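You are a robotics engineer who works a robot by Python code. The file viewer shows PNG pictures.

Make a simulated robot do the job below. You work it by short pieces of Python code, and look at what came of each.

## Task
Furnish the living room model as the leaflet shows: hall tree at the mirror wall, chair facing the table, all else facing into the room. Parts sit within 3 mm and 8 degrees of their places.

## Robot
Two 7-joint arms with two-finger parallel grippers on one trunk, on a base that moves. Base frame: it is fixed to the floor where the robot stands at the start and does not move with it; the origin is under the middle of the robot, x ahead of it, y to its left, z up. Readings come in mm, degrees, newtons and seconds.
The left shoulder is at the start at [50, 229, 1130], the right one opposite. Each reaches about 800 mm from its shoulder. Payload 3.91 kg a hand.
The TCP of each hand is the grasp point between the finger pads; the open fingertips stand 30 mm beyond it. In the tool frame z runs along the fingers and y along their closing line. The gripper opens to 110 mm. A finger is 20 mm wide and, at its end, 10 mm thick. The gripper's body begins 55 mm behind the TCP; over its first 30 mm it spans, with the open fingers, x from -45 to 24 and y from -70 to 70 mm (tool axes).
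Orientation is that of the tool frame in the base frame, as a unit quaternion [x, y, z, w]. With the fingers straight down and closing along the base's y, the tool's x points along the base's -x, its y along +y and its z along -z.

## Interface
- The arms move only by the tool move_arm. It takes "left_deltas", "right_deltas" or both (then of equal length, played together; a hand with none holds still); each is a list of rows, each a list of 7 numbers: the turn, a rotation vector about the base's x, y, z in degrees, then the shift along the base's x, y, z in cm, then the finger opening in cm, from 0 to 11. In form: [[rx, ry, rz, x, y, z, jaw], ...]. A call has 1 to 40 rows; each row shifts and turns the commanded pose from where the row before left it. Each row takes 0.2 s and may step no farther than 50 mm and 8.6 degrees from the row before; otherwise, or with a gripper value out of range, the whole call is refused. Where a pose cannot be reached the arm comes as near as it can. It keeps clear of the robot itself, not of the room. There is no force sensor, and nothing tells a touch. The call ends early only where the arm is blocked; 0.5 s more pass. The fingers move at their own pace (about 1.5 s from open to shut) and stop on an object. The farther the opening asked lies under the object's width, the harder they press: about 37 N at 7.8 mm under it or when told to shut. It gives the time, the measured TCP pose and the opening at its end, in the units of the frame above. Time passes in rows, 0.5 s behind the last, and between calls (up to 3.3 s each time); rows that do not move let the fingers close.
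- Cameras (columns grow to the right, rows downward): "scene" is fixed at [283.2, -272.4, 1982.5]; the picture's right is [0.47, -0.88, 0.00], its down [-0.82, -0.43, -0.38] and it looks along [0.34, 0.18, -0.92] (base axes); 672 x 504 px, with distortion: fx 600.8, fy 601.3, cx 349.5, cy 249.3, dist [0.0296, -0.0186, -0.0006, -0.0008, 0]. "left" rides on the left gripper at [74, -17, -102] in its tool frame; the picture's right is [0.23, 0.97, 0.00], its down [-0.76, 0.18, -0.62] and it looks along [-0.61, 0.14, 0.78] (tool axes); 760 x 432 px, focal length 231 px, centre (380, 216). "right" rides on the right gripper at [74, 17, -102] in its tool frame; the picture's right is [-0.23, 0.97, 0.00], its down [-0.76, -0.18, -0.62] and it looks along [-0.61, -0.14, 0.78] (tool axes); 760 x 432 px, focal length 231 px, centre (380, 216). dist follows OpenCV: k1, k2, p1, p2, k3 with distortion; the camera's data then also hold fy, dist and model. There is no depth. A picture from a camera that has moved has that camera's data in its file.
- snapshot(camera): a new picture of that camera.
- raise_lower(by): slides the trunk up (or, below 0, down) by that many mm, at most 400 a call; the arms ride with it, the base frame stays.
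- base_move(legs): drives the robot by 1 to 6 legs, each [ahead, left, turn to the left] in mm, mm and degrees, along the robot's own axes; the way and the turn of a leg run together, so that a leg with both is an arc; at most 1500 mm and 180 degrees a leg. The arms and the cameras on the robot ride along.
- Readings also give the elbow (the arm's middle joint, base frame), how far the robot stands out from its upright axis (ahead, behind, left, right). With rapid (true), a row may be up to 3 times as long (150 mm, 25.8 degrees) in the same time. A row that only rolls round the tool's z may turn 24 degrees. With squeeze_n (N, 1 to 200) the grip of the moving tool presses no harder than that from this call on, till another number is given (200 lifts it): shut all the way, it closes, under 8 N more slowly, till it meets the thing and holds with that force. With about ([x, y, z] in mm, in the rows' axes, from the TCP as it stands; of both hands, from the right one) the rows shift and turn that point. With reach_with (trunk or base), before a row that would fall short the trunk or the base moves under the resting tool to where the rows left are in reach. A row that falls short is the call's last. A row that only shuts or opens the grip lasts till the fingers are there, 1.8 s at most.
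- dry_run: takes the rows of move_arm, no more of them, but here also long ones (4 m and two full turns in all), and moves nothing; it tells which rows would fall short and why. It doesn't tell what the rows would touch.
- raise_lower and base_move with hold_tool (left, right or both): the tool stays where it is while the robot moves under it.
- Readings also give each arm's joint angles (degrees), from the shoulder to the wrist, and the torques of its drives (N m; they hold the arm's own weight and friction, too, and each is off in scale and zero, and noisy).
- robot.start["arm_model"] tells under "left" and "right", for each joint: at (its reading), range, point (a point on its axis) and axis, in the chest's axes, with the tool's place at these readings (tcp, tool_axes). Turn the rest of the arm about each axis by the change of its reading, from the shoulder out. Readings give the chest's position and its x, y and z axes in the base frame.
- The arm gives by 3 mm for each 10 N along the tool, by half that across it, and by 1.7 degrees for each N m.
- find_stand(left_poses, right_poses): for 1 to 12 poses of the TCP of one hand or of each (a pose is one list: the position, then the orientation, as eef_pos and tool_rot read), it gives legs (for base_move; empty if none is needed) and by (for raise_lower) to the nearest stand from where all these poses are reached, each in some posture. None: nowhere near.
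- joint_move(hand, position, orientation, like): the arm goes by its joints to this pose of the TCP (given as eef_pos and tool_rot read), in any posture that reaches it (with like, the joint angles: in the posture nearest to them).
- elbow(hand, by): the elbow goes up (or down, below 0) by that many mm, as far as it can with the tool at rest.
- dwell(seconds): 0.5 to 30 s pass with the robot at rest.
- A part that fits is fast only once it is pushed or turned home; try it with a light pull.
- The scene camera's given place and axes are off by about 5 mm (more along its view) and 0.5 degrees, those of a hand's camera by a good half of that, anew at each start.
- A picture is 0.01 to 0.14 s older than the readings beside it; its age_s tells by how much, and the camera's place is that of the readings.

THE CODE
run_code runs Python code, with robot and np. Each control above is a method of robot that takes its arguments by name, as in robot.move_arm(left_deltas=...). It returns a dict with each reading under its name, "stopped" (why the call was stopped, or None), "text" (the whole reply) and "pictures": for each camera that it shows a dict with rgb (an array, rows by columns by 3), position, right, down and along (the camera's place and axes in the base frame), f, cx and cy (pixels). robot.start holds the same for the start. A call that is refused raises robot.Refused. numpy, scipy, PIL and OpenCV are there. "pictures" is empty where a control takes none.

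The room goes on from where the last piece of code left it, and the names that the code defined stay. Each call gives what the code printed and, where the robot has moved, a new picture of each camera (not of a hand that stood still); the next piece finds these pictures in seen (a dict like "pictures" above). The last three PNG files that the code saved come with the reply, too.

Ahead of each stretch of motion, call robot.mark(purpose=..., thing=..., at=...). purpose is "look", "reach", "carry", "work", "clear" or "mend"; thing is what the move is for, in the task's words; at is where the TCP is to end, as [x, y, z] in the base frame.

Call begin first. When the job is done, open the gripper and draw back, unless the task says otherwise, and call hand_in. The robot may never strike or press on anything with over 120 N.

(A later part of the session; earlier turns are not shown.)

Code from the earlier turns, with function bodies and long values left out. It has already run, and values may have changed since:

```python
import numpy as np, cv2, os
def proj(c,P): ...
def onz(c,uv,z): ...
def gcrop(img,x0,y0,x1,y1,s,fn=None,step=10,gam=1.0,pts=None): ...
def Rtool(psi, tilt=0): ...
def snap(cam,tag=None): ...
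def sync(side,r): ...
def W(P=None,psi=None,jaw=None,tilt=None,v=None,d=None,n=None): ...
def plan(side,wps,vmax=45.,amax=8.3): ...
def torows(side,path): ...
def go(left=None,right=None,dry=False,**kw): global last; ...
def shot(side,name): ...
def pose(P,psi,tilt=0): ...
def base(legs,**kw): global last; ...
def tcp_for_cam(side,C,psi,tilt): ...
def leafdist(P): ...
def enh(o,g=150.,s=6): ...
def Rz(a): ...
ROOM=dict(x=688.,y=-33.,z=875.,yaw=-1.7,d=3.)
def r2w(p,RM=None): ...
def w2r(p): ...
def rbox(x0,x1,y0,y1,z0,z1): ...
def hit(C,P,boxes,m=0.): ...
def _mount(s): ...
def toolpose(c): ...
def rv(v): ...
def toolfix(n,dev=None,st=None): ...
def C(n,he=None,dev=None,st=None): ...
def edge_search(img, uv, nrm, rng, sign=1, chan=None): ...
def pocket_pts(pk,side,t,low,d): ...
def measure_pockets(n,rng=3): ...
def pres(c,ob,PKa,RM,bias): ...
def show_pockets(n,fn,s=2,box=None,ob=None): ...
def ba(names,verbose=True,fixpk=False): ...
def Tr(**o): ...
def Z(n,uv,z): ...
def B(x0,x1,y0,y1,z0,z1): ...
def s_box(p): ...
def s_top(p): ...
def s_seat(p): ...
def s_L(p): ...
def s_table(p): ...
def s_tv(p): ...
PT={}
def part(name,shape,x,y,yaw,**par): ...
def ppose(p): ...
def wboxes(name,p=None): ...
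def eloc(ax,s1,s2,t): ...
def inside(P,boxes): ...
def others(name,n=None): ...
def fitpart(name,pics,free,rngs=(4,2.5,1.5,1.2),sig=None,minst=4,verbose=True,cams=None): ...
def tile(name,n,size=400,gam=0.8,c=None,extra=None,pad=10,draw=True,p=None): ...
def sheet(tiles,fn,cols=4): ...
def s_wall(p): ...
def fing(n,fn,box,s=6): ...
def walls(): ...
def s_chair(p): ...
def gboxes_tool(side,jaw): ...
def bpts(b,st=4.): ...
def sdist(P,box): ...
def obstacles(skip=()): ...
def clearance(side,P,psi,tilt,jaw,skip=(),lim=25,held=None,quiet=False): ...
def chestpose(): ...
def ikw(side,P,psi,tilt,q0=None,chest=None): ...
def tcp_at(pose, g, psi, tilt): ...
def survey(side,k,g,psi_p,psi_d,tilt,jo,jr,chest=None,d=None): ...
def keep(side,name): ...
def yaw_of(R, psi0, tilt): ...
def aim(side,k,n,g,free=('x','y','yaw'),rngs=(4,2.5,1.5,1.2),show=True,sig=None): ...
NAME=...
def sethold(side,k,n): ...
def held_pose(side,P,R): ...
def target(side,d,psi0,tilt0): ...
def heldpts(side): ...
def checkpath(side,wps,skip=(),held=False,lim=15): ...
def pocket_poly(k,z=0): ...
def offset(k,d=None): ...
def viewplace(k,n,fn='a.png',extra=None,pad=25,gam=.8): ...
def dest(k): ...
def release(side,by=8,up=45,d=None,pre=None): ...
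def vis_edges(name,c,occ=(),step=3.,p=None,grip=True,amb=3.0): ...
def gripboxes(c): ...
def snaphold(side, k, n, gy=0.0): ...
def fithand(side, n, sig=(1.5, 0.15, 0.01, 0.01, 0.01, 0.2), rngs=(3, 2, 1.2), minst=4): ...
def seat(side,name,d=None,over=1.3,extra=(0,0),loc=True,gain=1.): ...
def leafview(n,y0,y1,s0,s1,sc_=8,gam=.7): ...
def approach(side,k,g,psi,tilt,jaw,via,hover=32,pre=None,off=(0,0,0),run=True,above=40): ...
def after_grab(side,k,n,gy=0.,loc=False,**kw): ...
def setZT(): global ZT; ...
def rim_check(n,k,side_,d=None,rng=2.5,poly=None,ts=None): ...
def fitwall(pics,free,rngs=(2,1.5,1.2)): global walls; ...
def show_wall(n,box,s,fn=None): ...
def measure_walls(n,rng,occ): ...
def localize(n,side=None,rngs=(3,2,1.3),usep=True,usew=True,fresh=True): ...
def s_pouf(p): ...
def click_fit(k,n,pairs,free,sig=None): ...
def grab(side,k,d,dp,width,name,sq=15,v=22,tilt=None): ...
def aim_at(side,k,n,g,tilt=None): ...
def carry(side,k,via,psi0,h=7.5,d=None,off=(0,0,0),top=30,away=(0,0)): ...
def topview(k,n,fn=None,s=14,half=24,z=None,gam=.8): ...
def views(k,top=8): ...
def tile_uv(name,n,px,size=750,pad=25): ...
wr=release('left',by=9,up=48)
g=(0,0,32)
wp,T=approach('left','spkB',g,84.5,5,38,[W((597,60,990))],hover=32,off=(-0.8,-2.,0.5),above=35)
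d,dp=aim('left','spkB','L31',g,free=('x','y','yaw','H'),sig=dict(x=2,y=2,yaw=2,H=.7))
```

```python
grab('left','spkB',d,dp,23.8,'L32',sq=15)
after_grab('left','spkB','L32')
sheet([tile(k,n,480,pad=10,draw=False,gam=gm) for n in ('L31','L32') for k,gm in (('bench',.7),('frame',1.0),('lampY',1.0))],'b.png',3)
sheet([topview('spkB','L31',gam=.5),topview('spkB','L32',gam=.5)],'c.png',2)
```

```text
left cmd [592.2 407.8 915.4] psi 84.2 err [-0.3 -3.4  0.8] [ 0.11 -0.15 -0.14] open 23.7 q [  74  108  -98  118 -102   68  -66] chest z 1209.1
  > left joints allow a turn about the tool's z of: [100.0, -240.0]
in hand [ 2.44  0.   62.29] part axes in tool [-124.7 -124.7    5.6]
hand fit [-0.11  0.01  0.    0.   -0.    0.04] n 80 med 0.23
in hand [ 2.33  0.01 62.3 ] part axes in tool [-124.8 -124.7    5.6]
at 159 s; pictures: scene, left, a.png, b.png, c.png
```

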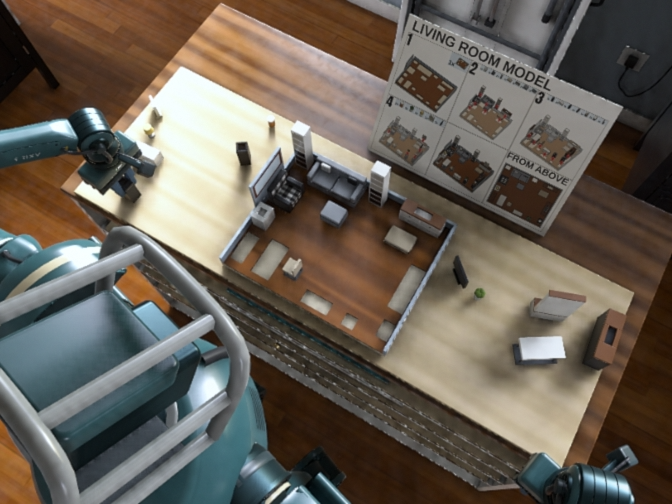

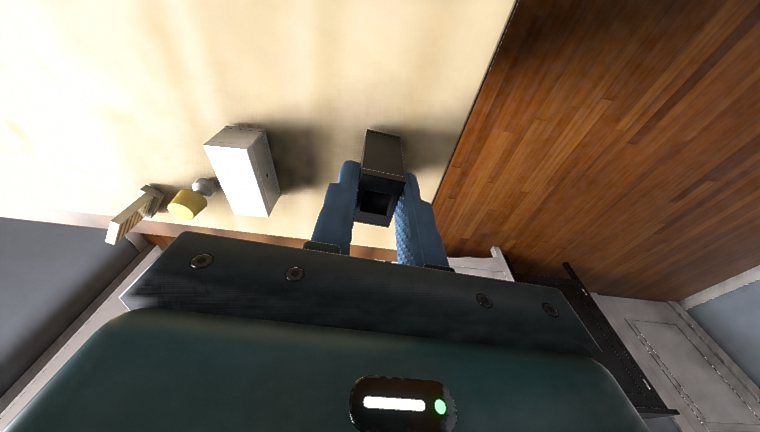

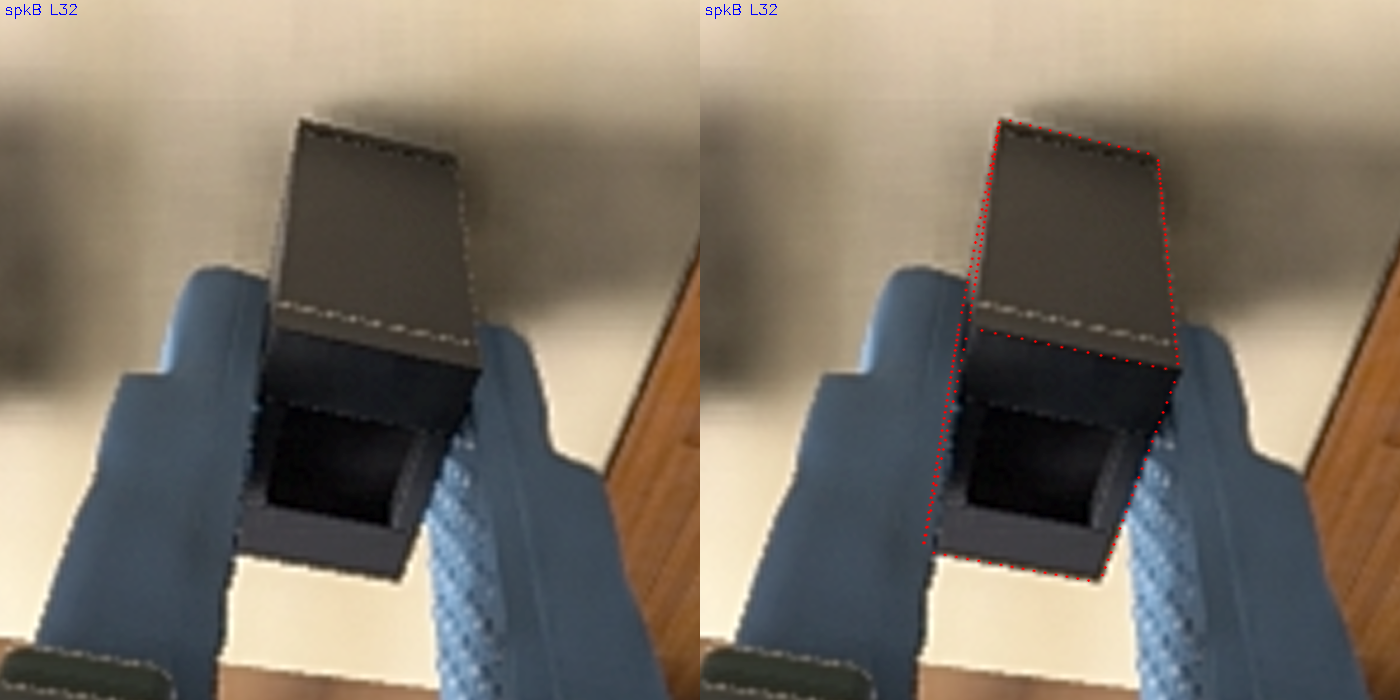

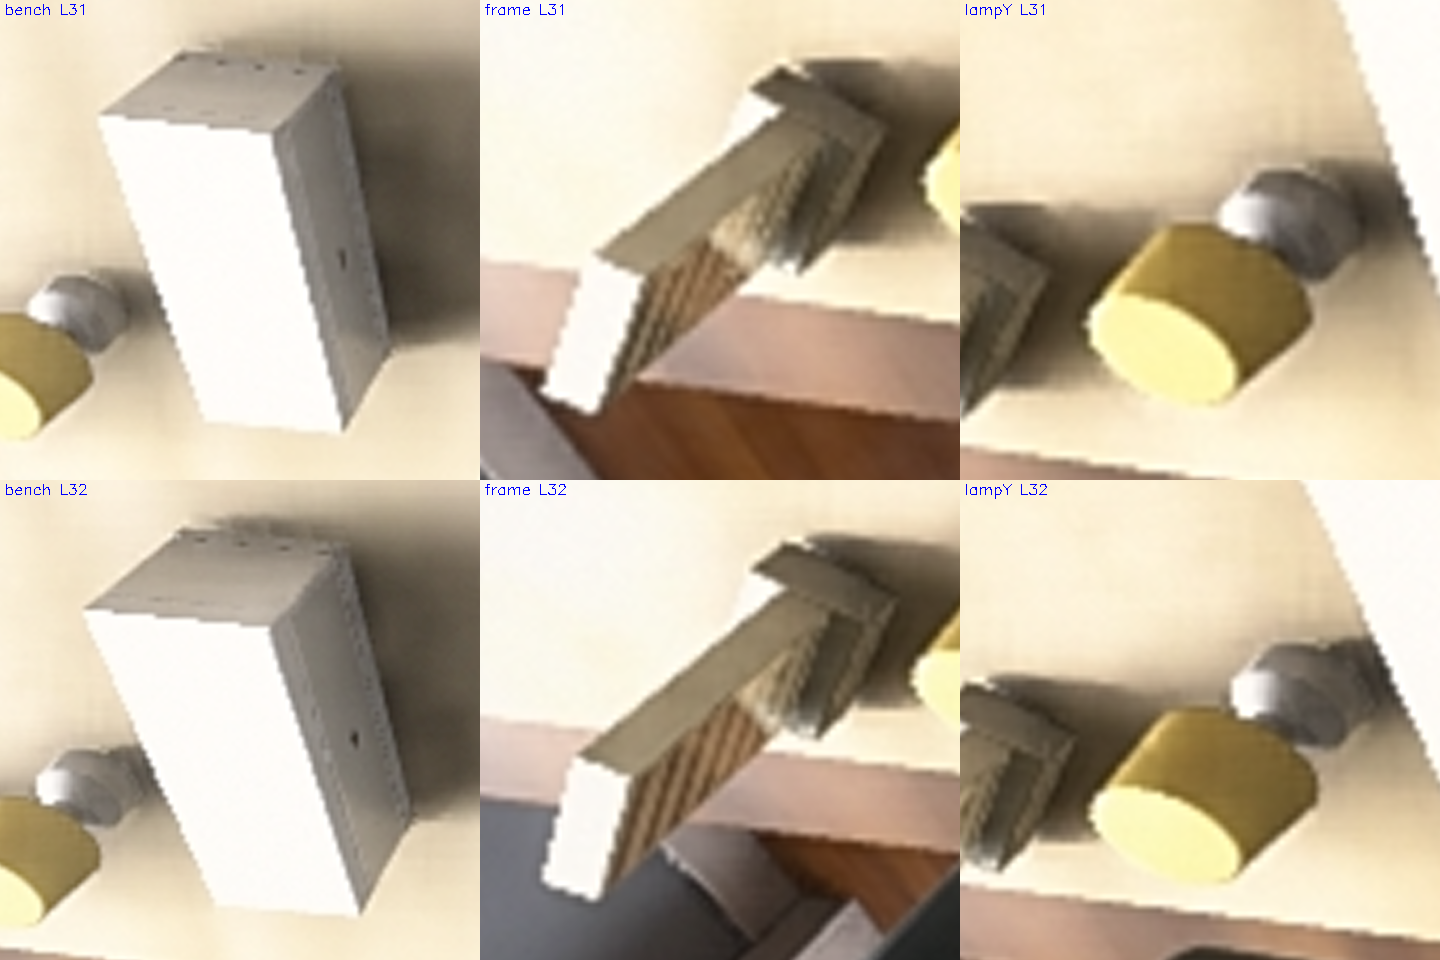

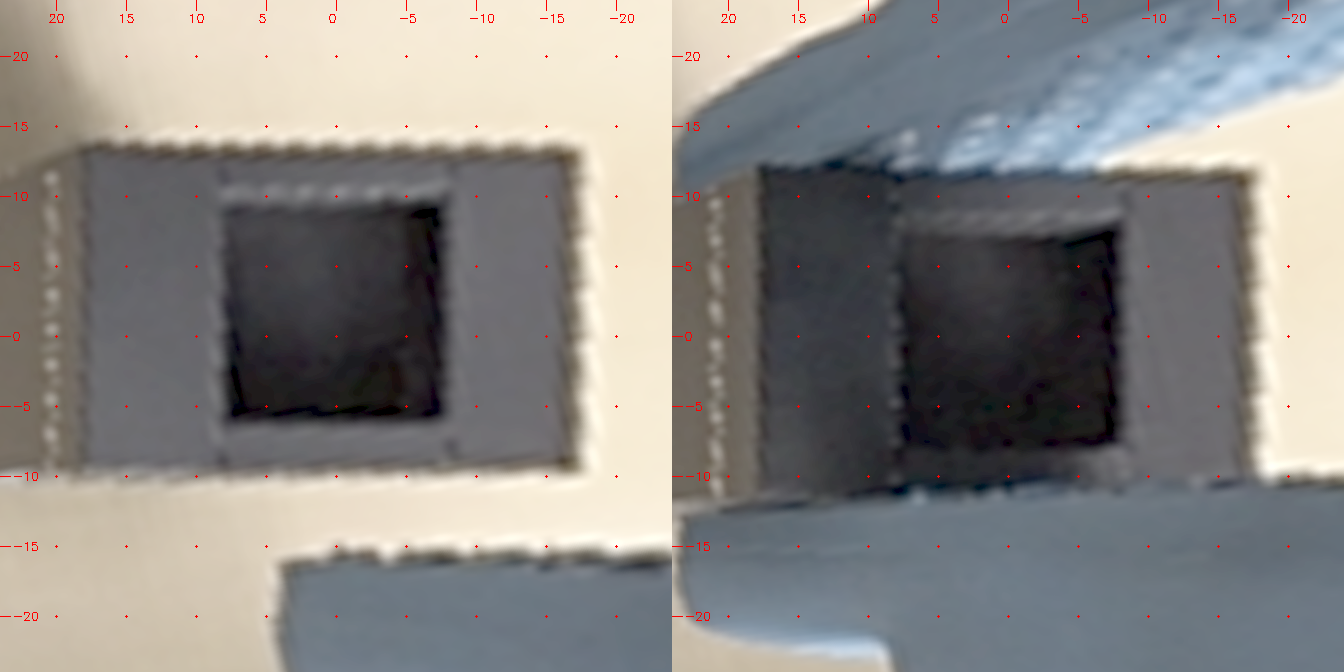

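```python
PT['frame']['p']['yaw']+=180;PT['spkB']['p'].update(rd=16.,rw=16.)
wp,T=carry('left','spkB',[W(d=(0,0,12),v=12),W((590,392,965),psi=82,v=40),W((585,300,995),psi=66),W((578,60,1008),psi=30),W((577,-40,1008),psi=14),W((576,-150,990),psi='end')],-1.9,off=(-0.8,-1.5,0.5),top=26,away=(0,6))
robot.mark(purpose='carry',thing=NAME['spkB'],at=[float(x) for x in T]); go(left=wp); keep('left','L33'); localize('L33','left'); offset('spkB'); viewplace('spkB','L33')
```

```text
target [ 576.6 -193.8  930.5] -1.9 5.05
path 25 rows [('floor', (3.0, 'held', 25)), ('mat', (4.3, 'held', 1)), ('wall1', (5.5, 'held', 22))]
25 rows every row is in reach
left cmd [ 576.6 -193.8  938. ] psi -1.9 err [ 0.1 -2.6  0.2] [-0.05 -0.23  0.34] open 23.7 q [  79    2  -94   91 -106   87  -77] chest z 1211.3
  > left joints allow a turn about the tool's z of: [90.0, -260.0]
loc L33 106 96 dev [0.23 1.64 1.55 0.06 0.02 0.  ] med 0.13 tool-cmd [ 0.19 -2.48  2.15]
spkB off [ 1.17 -1.    9.16] yaw 0.27 tilt -0.17 -0.07
at 164 s; pictures: scene, left, a.png
```

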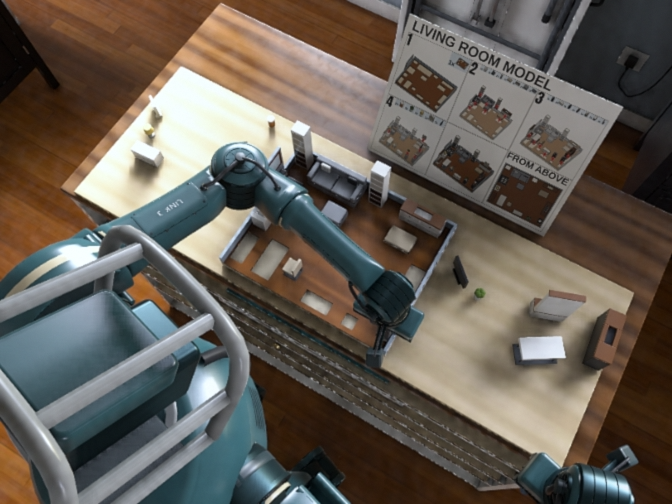

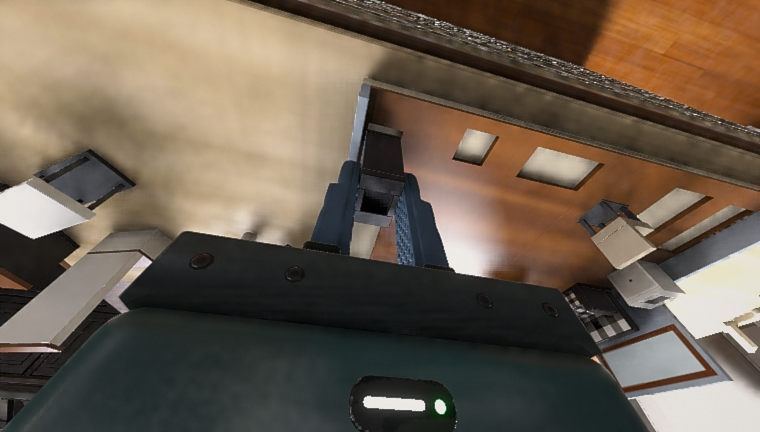

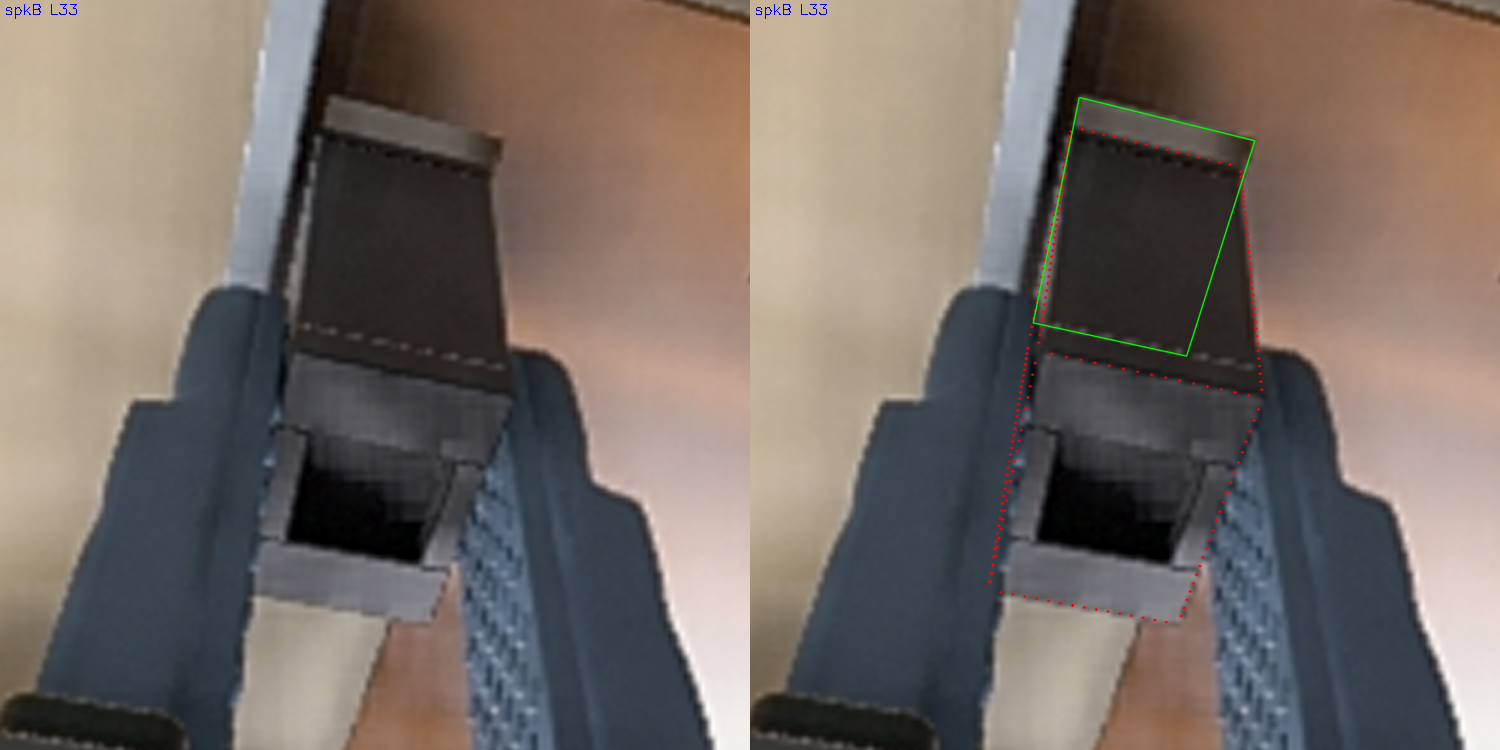

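```python
seat('left','L34',over=1.0,gain=.9); viewplace('spkB','L34')
```

```text
left cmd [ 575.5 -192.9  927.8] psi -2.2 err [-1.5 -3.   3.8] [-0.03 -0.34  0.15] open 23.7 q [  78    2  -94   91 -107   87  -77] chest z 1211.3
  > left joints allow a turn about the tool's z of: [90.0, -270.0]
loc L34 103 84 dev [0.19 0.77 0.3  0.07 0.02 0.  ] med 0.14 tool-cmd [-1.13 -2.92  4.07]
spkB off [-1.01 -0.49  0.93] yaw -0.14 tilt -0.33 -0.14
at 165 s; pictures: scene, left, a.png
```

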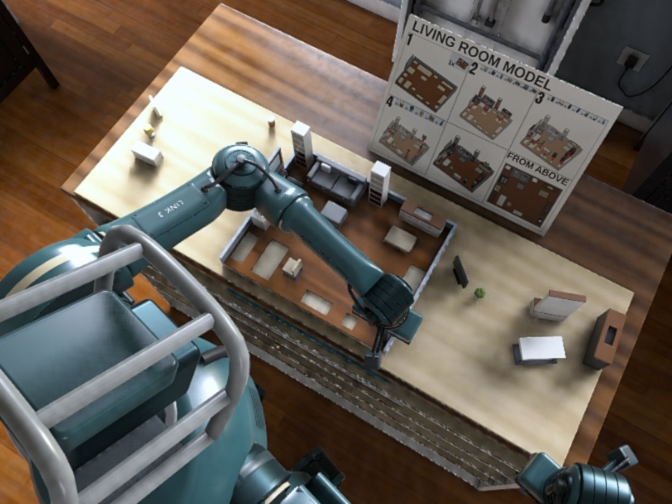

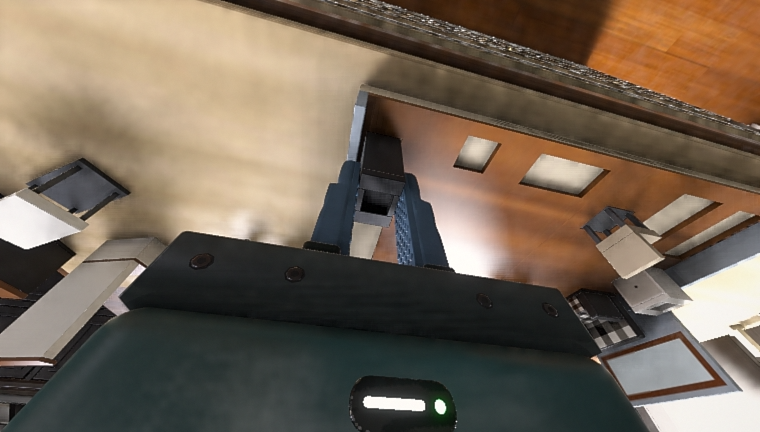

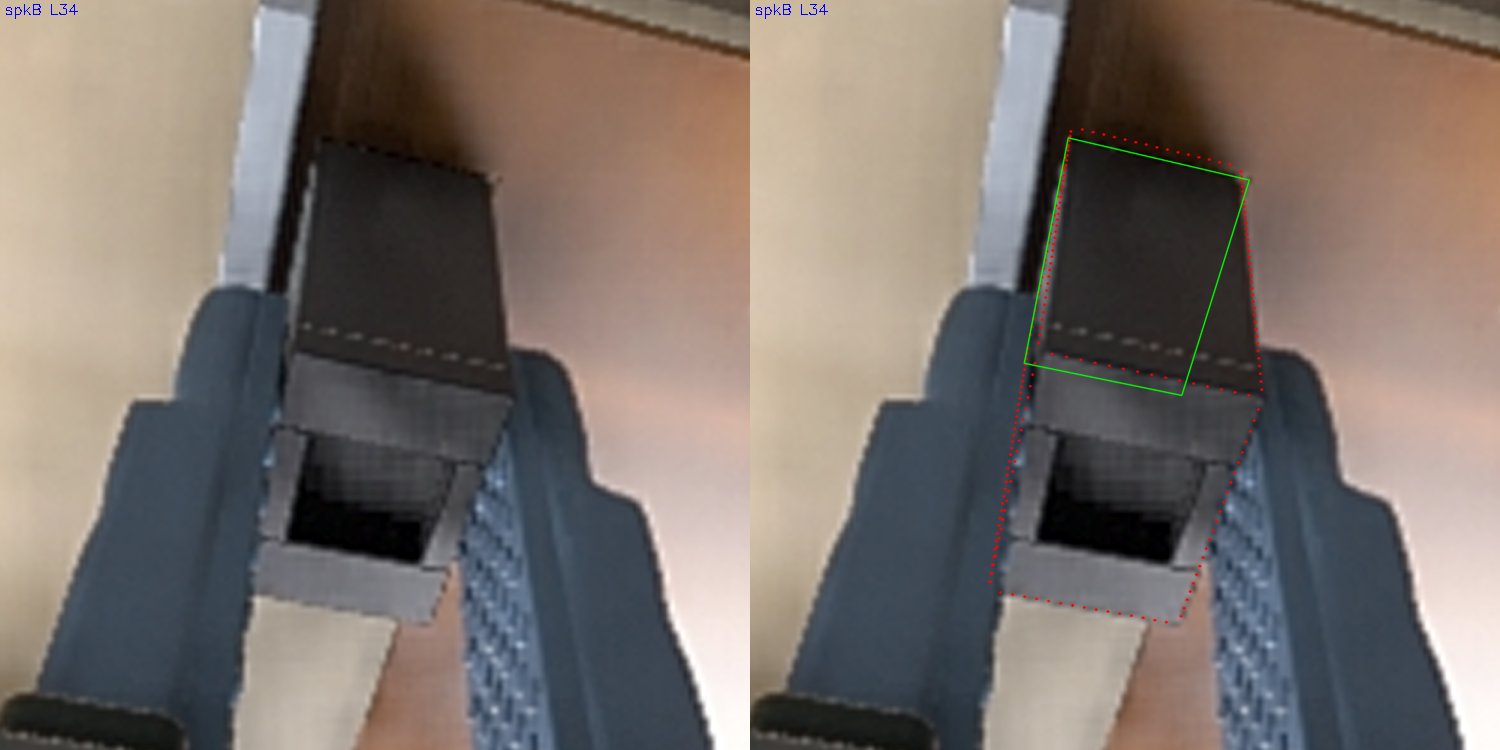

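```python
wr=release('left',by=8,up=40);PT['spkB']['p'].update(dest('spkB'));go(left=wr)
g=(0,0,9)
wp,T=approach('left','bench',g,1.6,5,72,[W((582,-130,990),jaw=38),W((610,150,995),jaw=55),W((640,300,985),jaw=68)],hover=32,off=(-1.2,-2.5,0.8),above=30)
robot.mark(purpose='reach',thing=NAME['bench'],at=[float(x) for x in T]);go(left=wp);keep('left','L35')
d,dp=aim('left','bench','L35',g,free=('x','y','yaw','H'),sig=dict(x=2,y=2,yaw=2,H=.7))
```

```text
left cmd [ 575.5 -192.9  967.8] psi -2.2 err [-2.6 -3.2  2.2] [-0.37  0.01  0.13] open 32.1 q [  82    2  -91   92 -103   90  -76] chest z 1211.3
  > left joints allow a turn about the tool's z of: [90.0, -260.0]
grasp at [684.  429.3 892.9]
   clear [('mat', (8.1, 'tip+'))]
path 19 rows [('bench', (10.7, 'tip-', 19))]
19 rows every row is in reach
left cmd [684.  429.3 924.9] psi 1.6 err [-2.  -1.5  3.8] [ 0.05 -0.16  0.01] open 71.8 q [  71   98  -90   99  -92   66 -160] chest z 1207.6
  > left joints allow a turn about the tool's z of: [10.0, -330.0]
bench x=683.2(0.10) y=428.2(0.10) yaw=-178.5(0.26) H=29.4(0.28) n 96 med 0.19
tool [682.9 426.6 928.4] 1.58 -> shift [ -2.3   1.6 -34.7] dpsi -0.06  tool-cmd [-1.1 -2.7  3.5]
at 171 s; pictures: scene, left, a.png
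```

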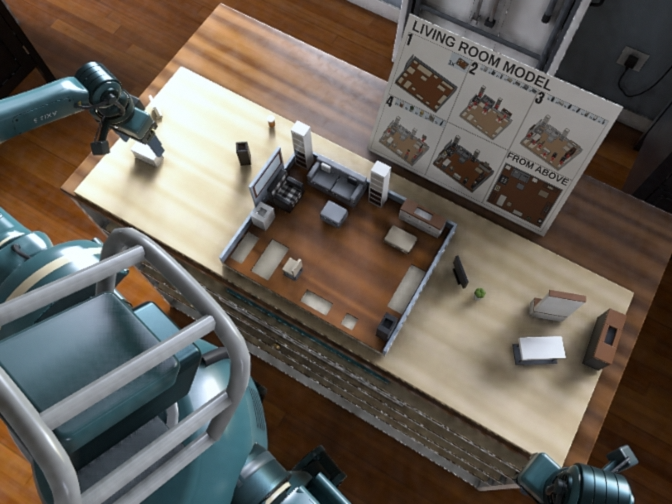

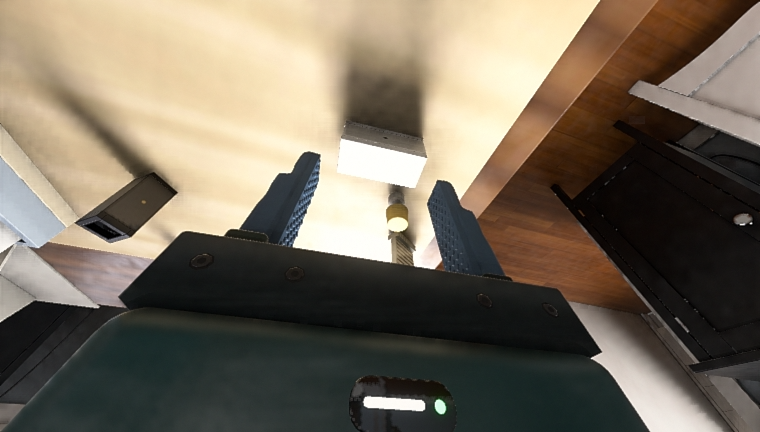

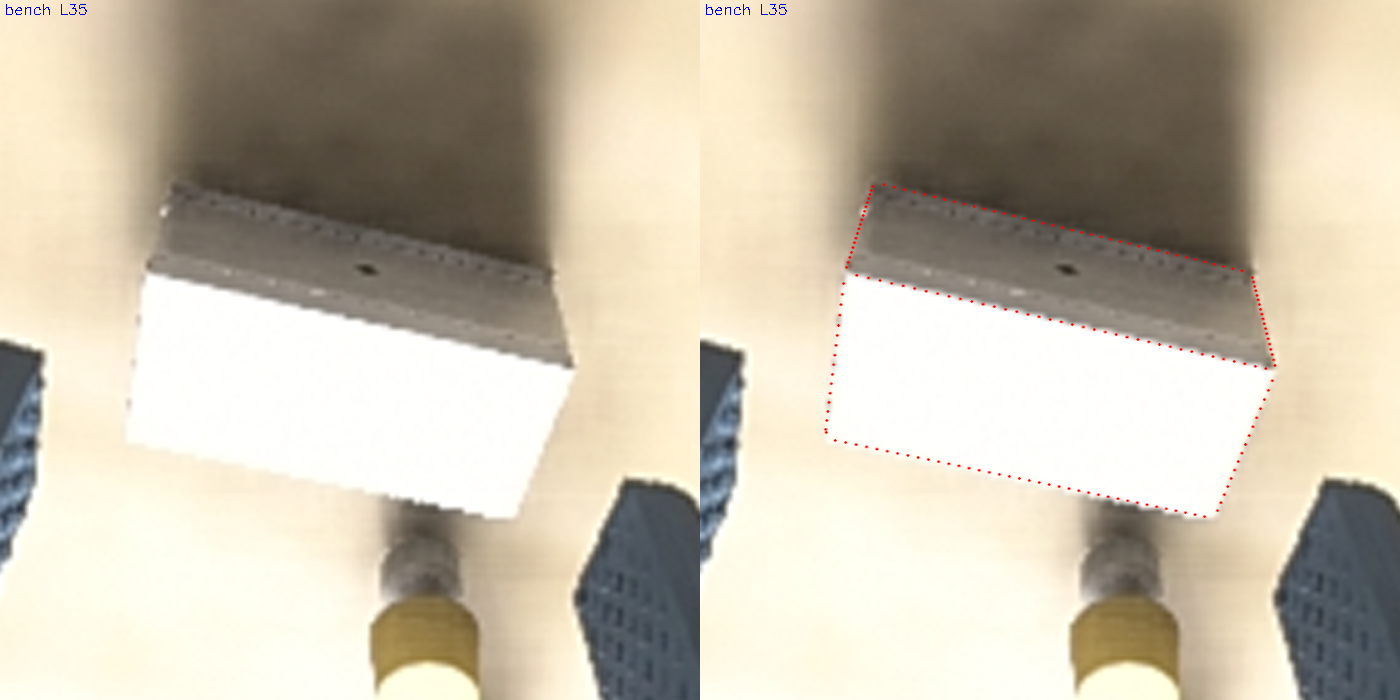

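```python
grab('left','bench',d+[0,0,3.],dp,57.6,'L36',sq=15)
after_grab('left','bench','L36')
```

```text
left cmd [681.6 430.8 893.2] psi 1.5 err [-0.2 -3.   1.9] [-0.19 -0.05  0.17] open 57.5 q [  68   96  -93   97  -93   60 -160] chest z 1207.6
  > left joints allow a turn about the tool's z of: [10.0, -330.0]
in hand [ 2.26  0.   40.1 ] part axes in tool [179.6   0.   -7.9]
hand fit [-1.77  0.16  0.   -0.   -0.   -0.02] n 133 med 0.16
in hand [ 0.5   0.16 40.25] part axes in tool [179.6   0.   -7.9]
at 173 s; pictures: scene, left, a.png
```

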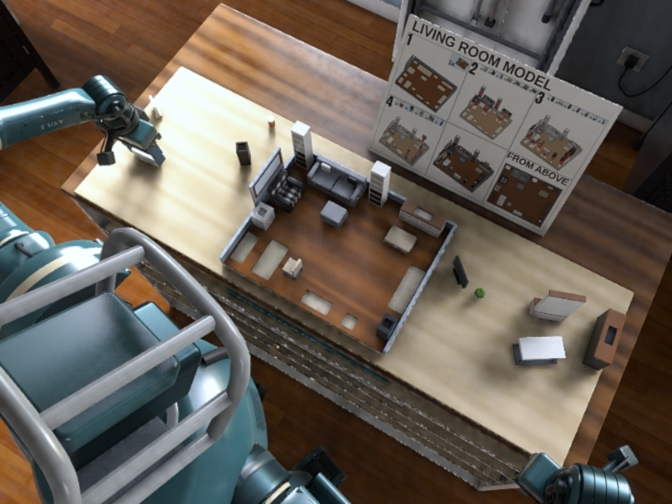

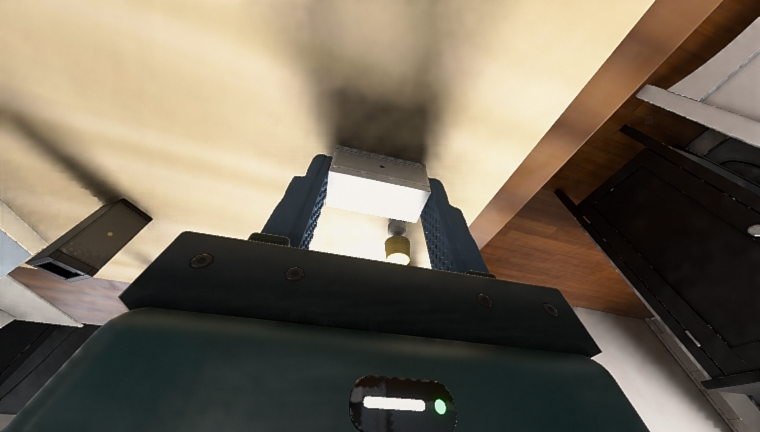

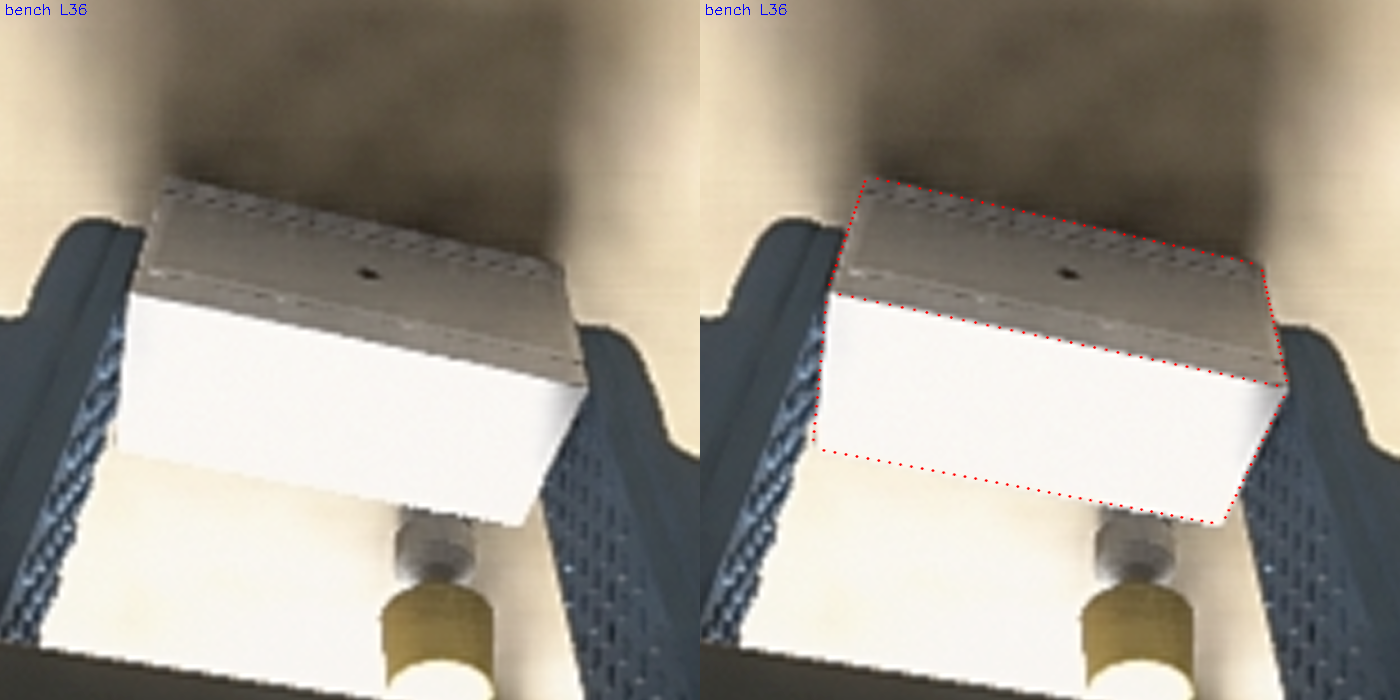

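```python
wp,T=carry('left','bench',[W(d=(0,0,12),v=12),W((672,420,945),psi=9,v=40),W((640,330,975),psi=50),W((590,150,990),psi=112),W((572,10,990),psi=160),W((567,-42,965),psi='end')],178.1,off=(-0.8,-2.,1.0),top=24)
robot.mark(purpose='carry',thing=NAME['bench'],at=[float(x) for x in T]); go(left=wp); keep('left','L37'); localize('L37','left'); offset('bench'); viewplace('bench','L37')
```

```text
target [569.2 -50.9 907.9] 178.1 5.02
path 31 rows [('floor', (2.4, 'held', 31)), ('mat', (4.2, 'held', 1)), ('chair', (7.5, 'held', 24))]
31 rows every row is in reach
left cmd [569.2 -50.9 915.4] psi 178.1 err [-0.7 -2.6  2.5] [-0.07  0.02  0.28] open 57.4 q [  69   29  -86  113 -104   91   98] chest z 1203.8
  > left joints allow a turn about the tool's z of: [270.0, -80.0]
loc L37 86 12 dev [0.07 0.51 0.95 0.03 0.02 0.1 ] med 0.22 tool-cmd [-1.33 -3.33  3.8 ]
bench off [-0.51 -1.35 10.3 ] yaw 0.32 tilt -0.19 -0.03
at 180 s; pictures: scene, left, a.png
```

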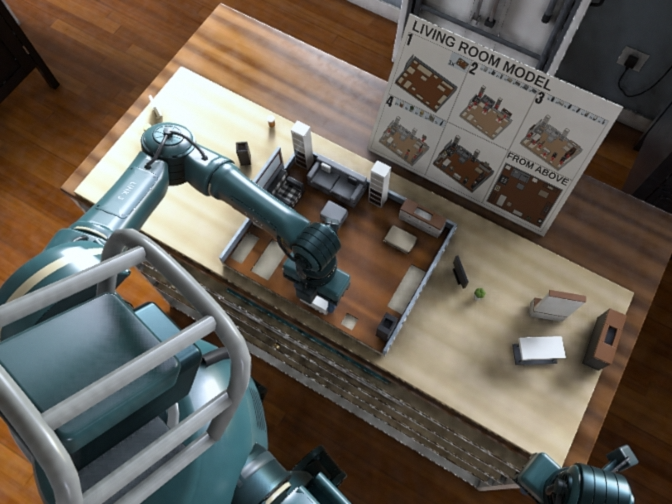

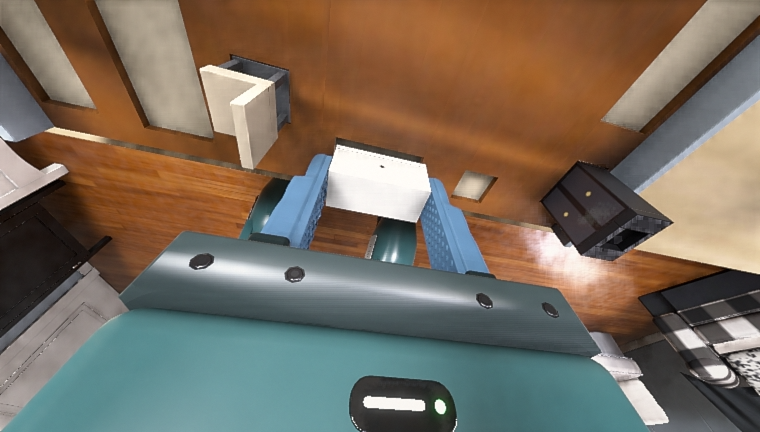

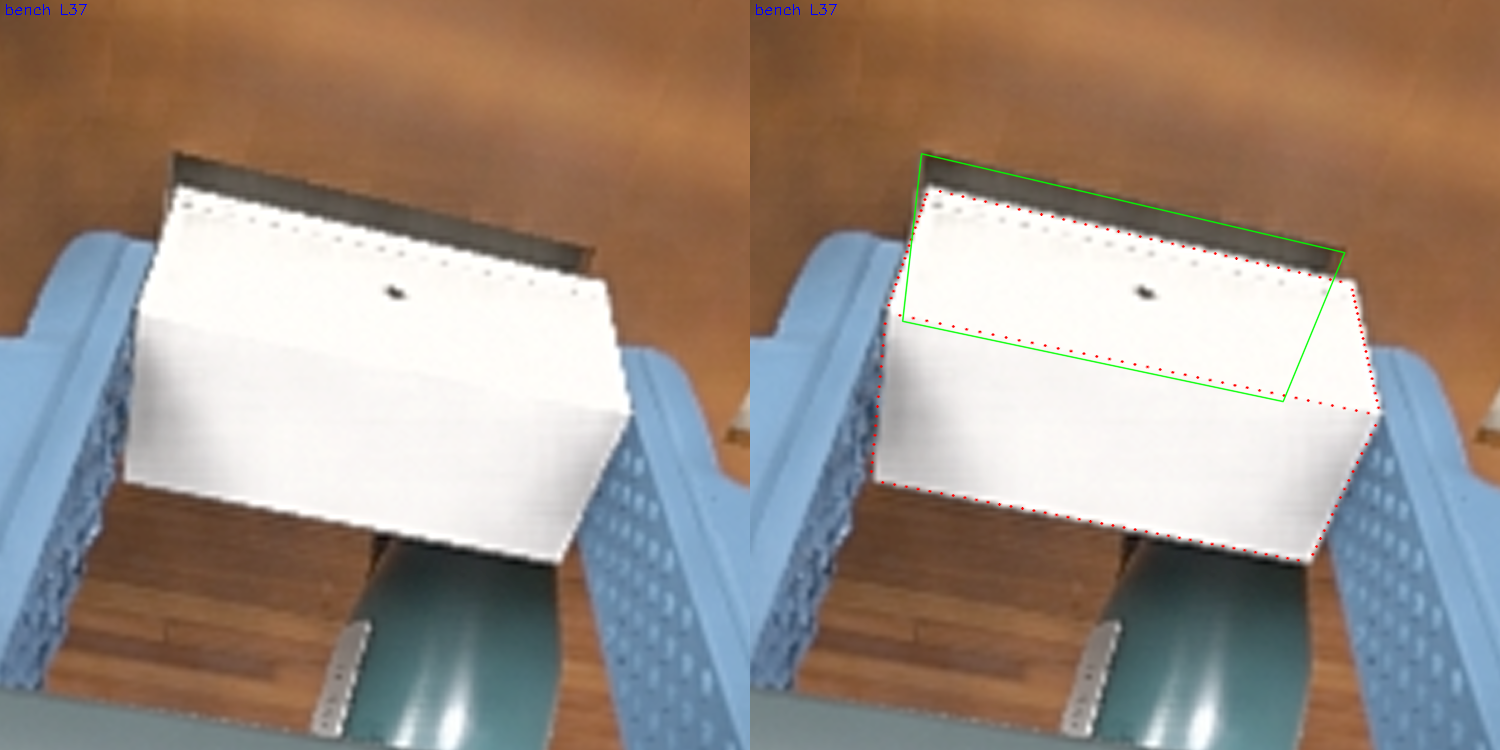

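```python
seat('left','L38',over=0.5,gain=.9); viewplace('bench','L38')
```

```text
left cmd [569.7 -49.7 904.6] psi 177.8 err [-1.6 -2.4  3.4] [ 0.13 -0.21  0.03] open 57.4 q [  68   29  -87  113 -105   90   97] chest z 1203.9
  > left joints allow a turn about the tool's z of: [270.0, -80.0]
loc L38 81 10 dev [-0.02  0.94  0.69  0.01  0.04  0.1 ] med 0.24 tool-cmd [-1.15 -2.57  4.36]
bench off [0.23 0.72 0.05] yaw -0.21 tilt -0.05 -0.14
at 181 s; pictures: scene, left, a.png
```

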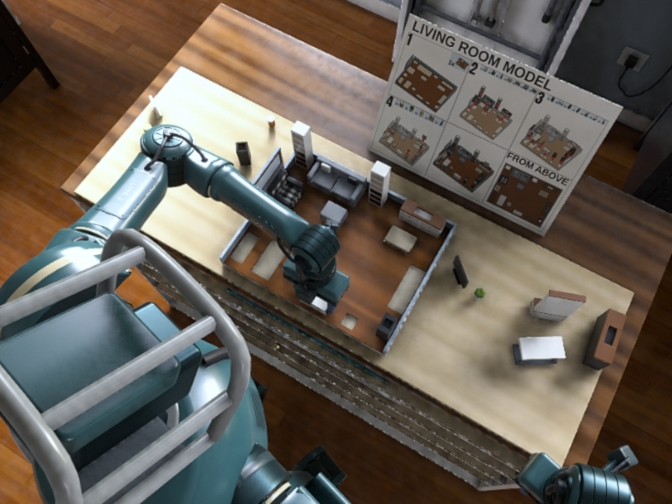

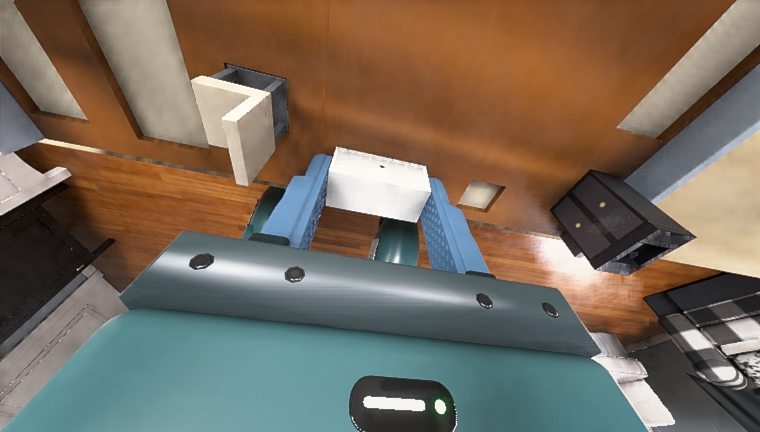

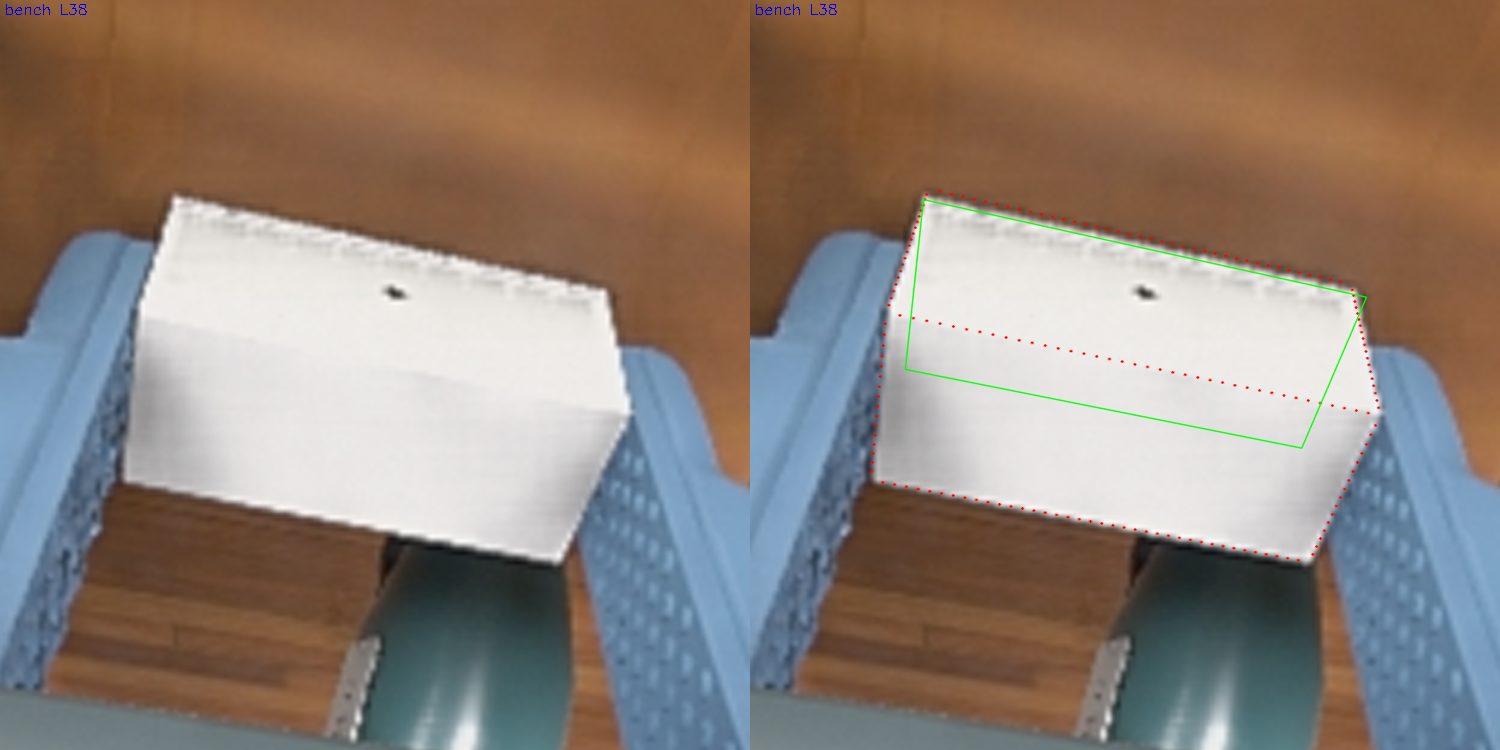

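```python
wr=release('left',by=8,up=45);wr[-1]=W(d=(0,0,40),v=25);PT['bench']['p'].update(dest('bench'));go(left=wr)
g=(0,0,29)
wp,T=approach('left','spkS',g,212.9,5,38,[W((575,-35,985),jaw=60),W((625,150,1000),psi=192,jaw=48),W((690,230,995),psi=204,jaw=40)],hover=34,off=(-1.2,-2.5,1.5),above=30)
robot.mark(purpose='reach',thing=NAME['spkS'],at=[float(x) for x in T]);go(left=wp);keep('left','L39')
d,dp=aim('left','spkS','L39',g,free=('x','y','yaw','H'),sig=dict(x=2,y=2,yaw=2,H=.7))
```

```text
left cmd [569.7 -49.7 952.6] psi 177.8 err [-0.6 -3.3  0.3] [ 0.13 -0.21  0.03] open 65.5 q [  72   29  -83  115 -100   94   98] chest z 1203.8
  > left joints allow a turn about the tool's z of: [270.0, -80.0]
grasp at [779.4 245.6 912.2]
   clear [('wall3', (15.2, 'body'))]
path 14 rows [('spkS', (8.1, 'tip+', 14)), ('wall3', (10.9, 'tip+', 8)), ('chair', (13.5, 'tip-', 1))]
14 rows every row is in reach
left cmd [779.4 245.6 946.2] psi 212.9 err [ 0.8 -1.1 -1.1] [0.01 0.15 0.26] open 38.5 q [ 70  64 -75  84 -94  88  68] chest z 1207.7
  > left joints allow a turn about the tool's z of: [240.0, -100.0]
spkS x=776.6(0.14) y=241.3(0.18) yaw=123.4(0.67) H=55.1(0.38) n 62 med 0.16
tool [779.8 242.7 946.5] 213.04 -> shift [ -1.1  -0.  -32.8] dpsi 0.33  tool-cmd [ 0.4 -2.9  0.3]
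at 186 s; pictures: scene, left, a.png
```

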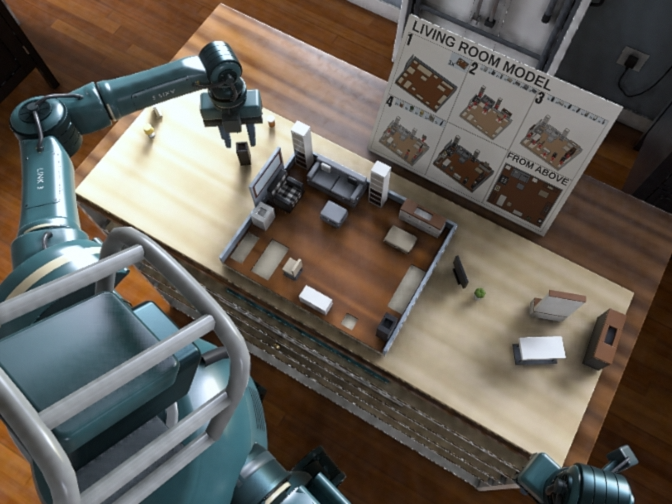

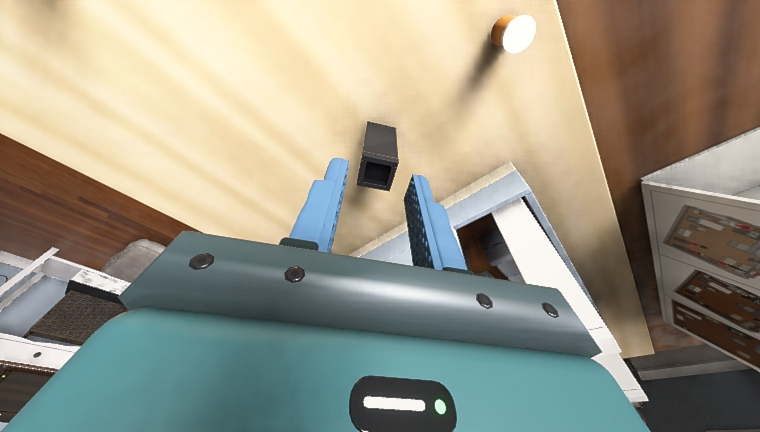

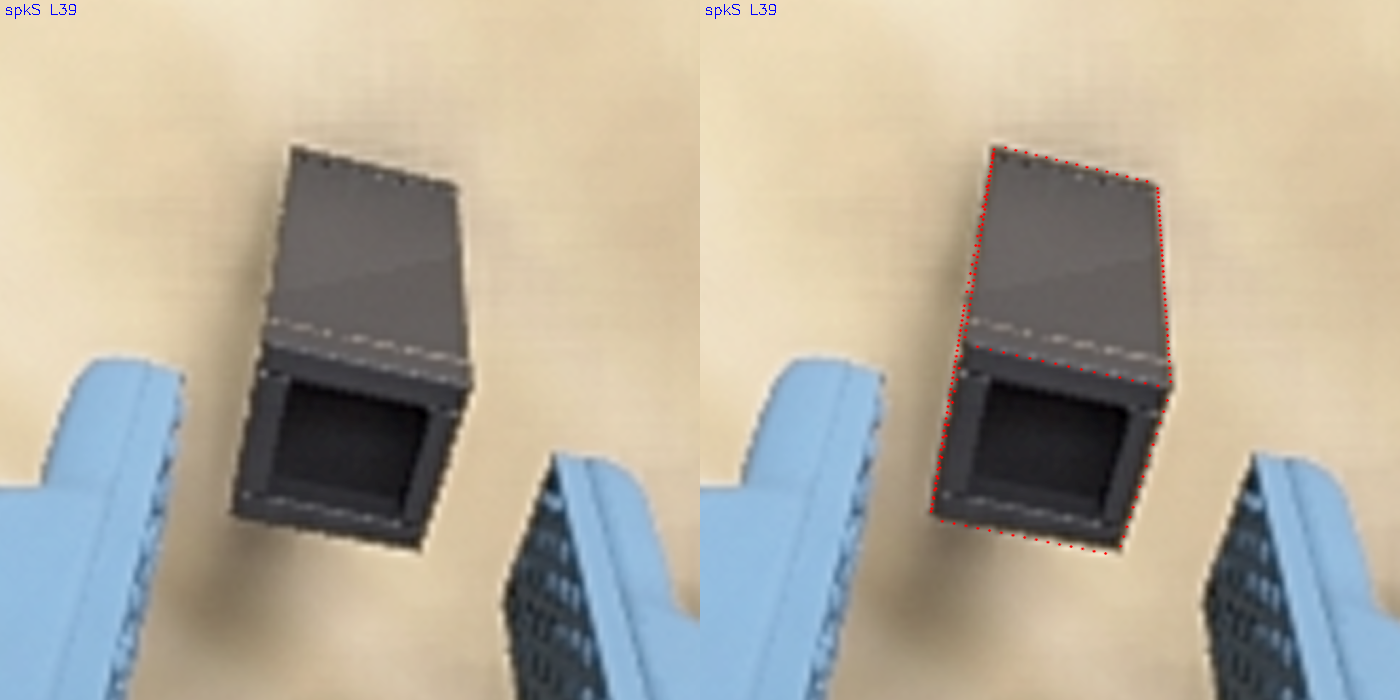

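```python
grab('left','spkS',d,dp,23.1,'L40',sq=15)
after_grab('left','spkS','L40',loc=True)
sheet([topview('spkS','L39',gam=.5),topview('spkS','L40',gam=.5)],'c.png',2)
```

```text
left cmd [778.4 245.6 913.4] psi 213.2 err [-0.6 -2.7  0.8] [ 0.12  0.18 -0.07] open 23.5 q [ 66  63 -76  83 -95  84  68] chest z 1207.7
  > left joints allow a turn about the tool's z of: [240.0, -100.0]
loc L40 0 49 dev [-0.42 -0.3   0.43 -0.01  0.   -0.01] med 0.08 tool-cmd [-0.47 -3.1   1.54]
in hand [ 3.47  0.   60.07] part axes in tool [ 124.6 -124.6   -5.2]
hand fit [ 0.01  0.13  0.   -0.    0.   -0.01] n 69 med 0.26
in hand [ 3.48  0.13 60.07] part axes in tool [ 124.6 -124.6   -5.2]
at 188 s; pictures: scene, left, a.png, c.png
```

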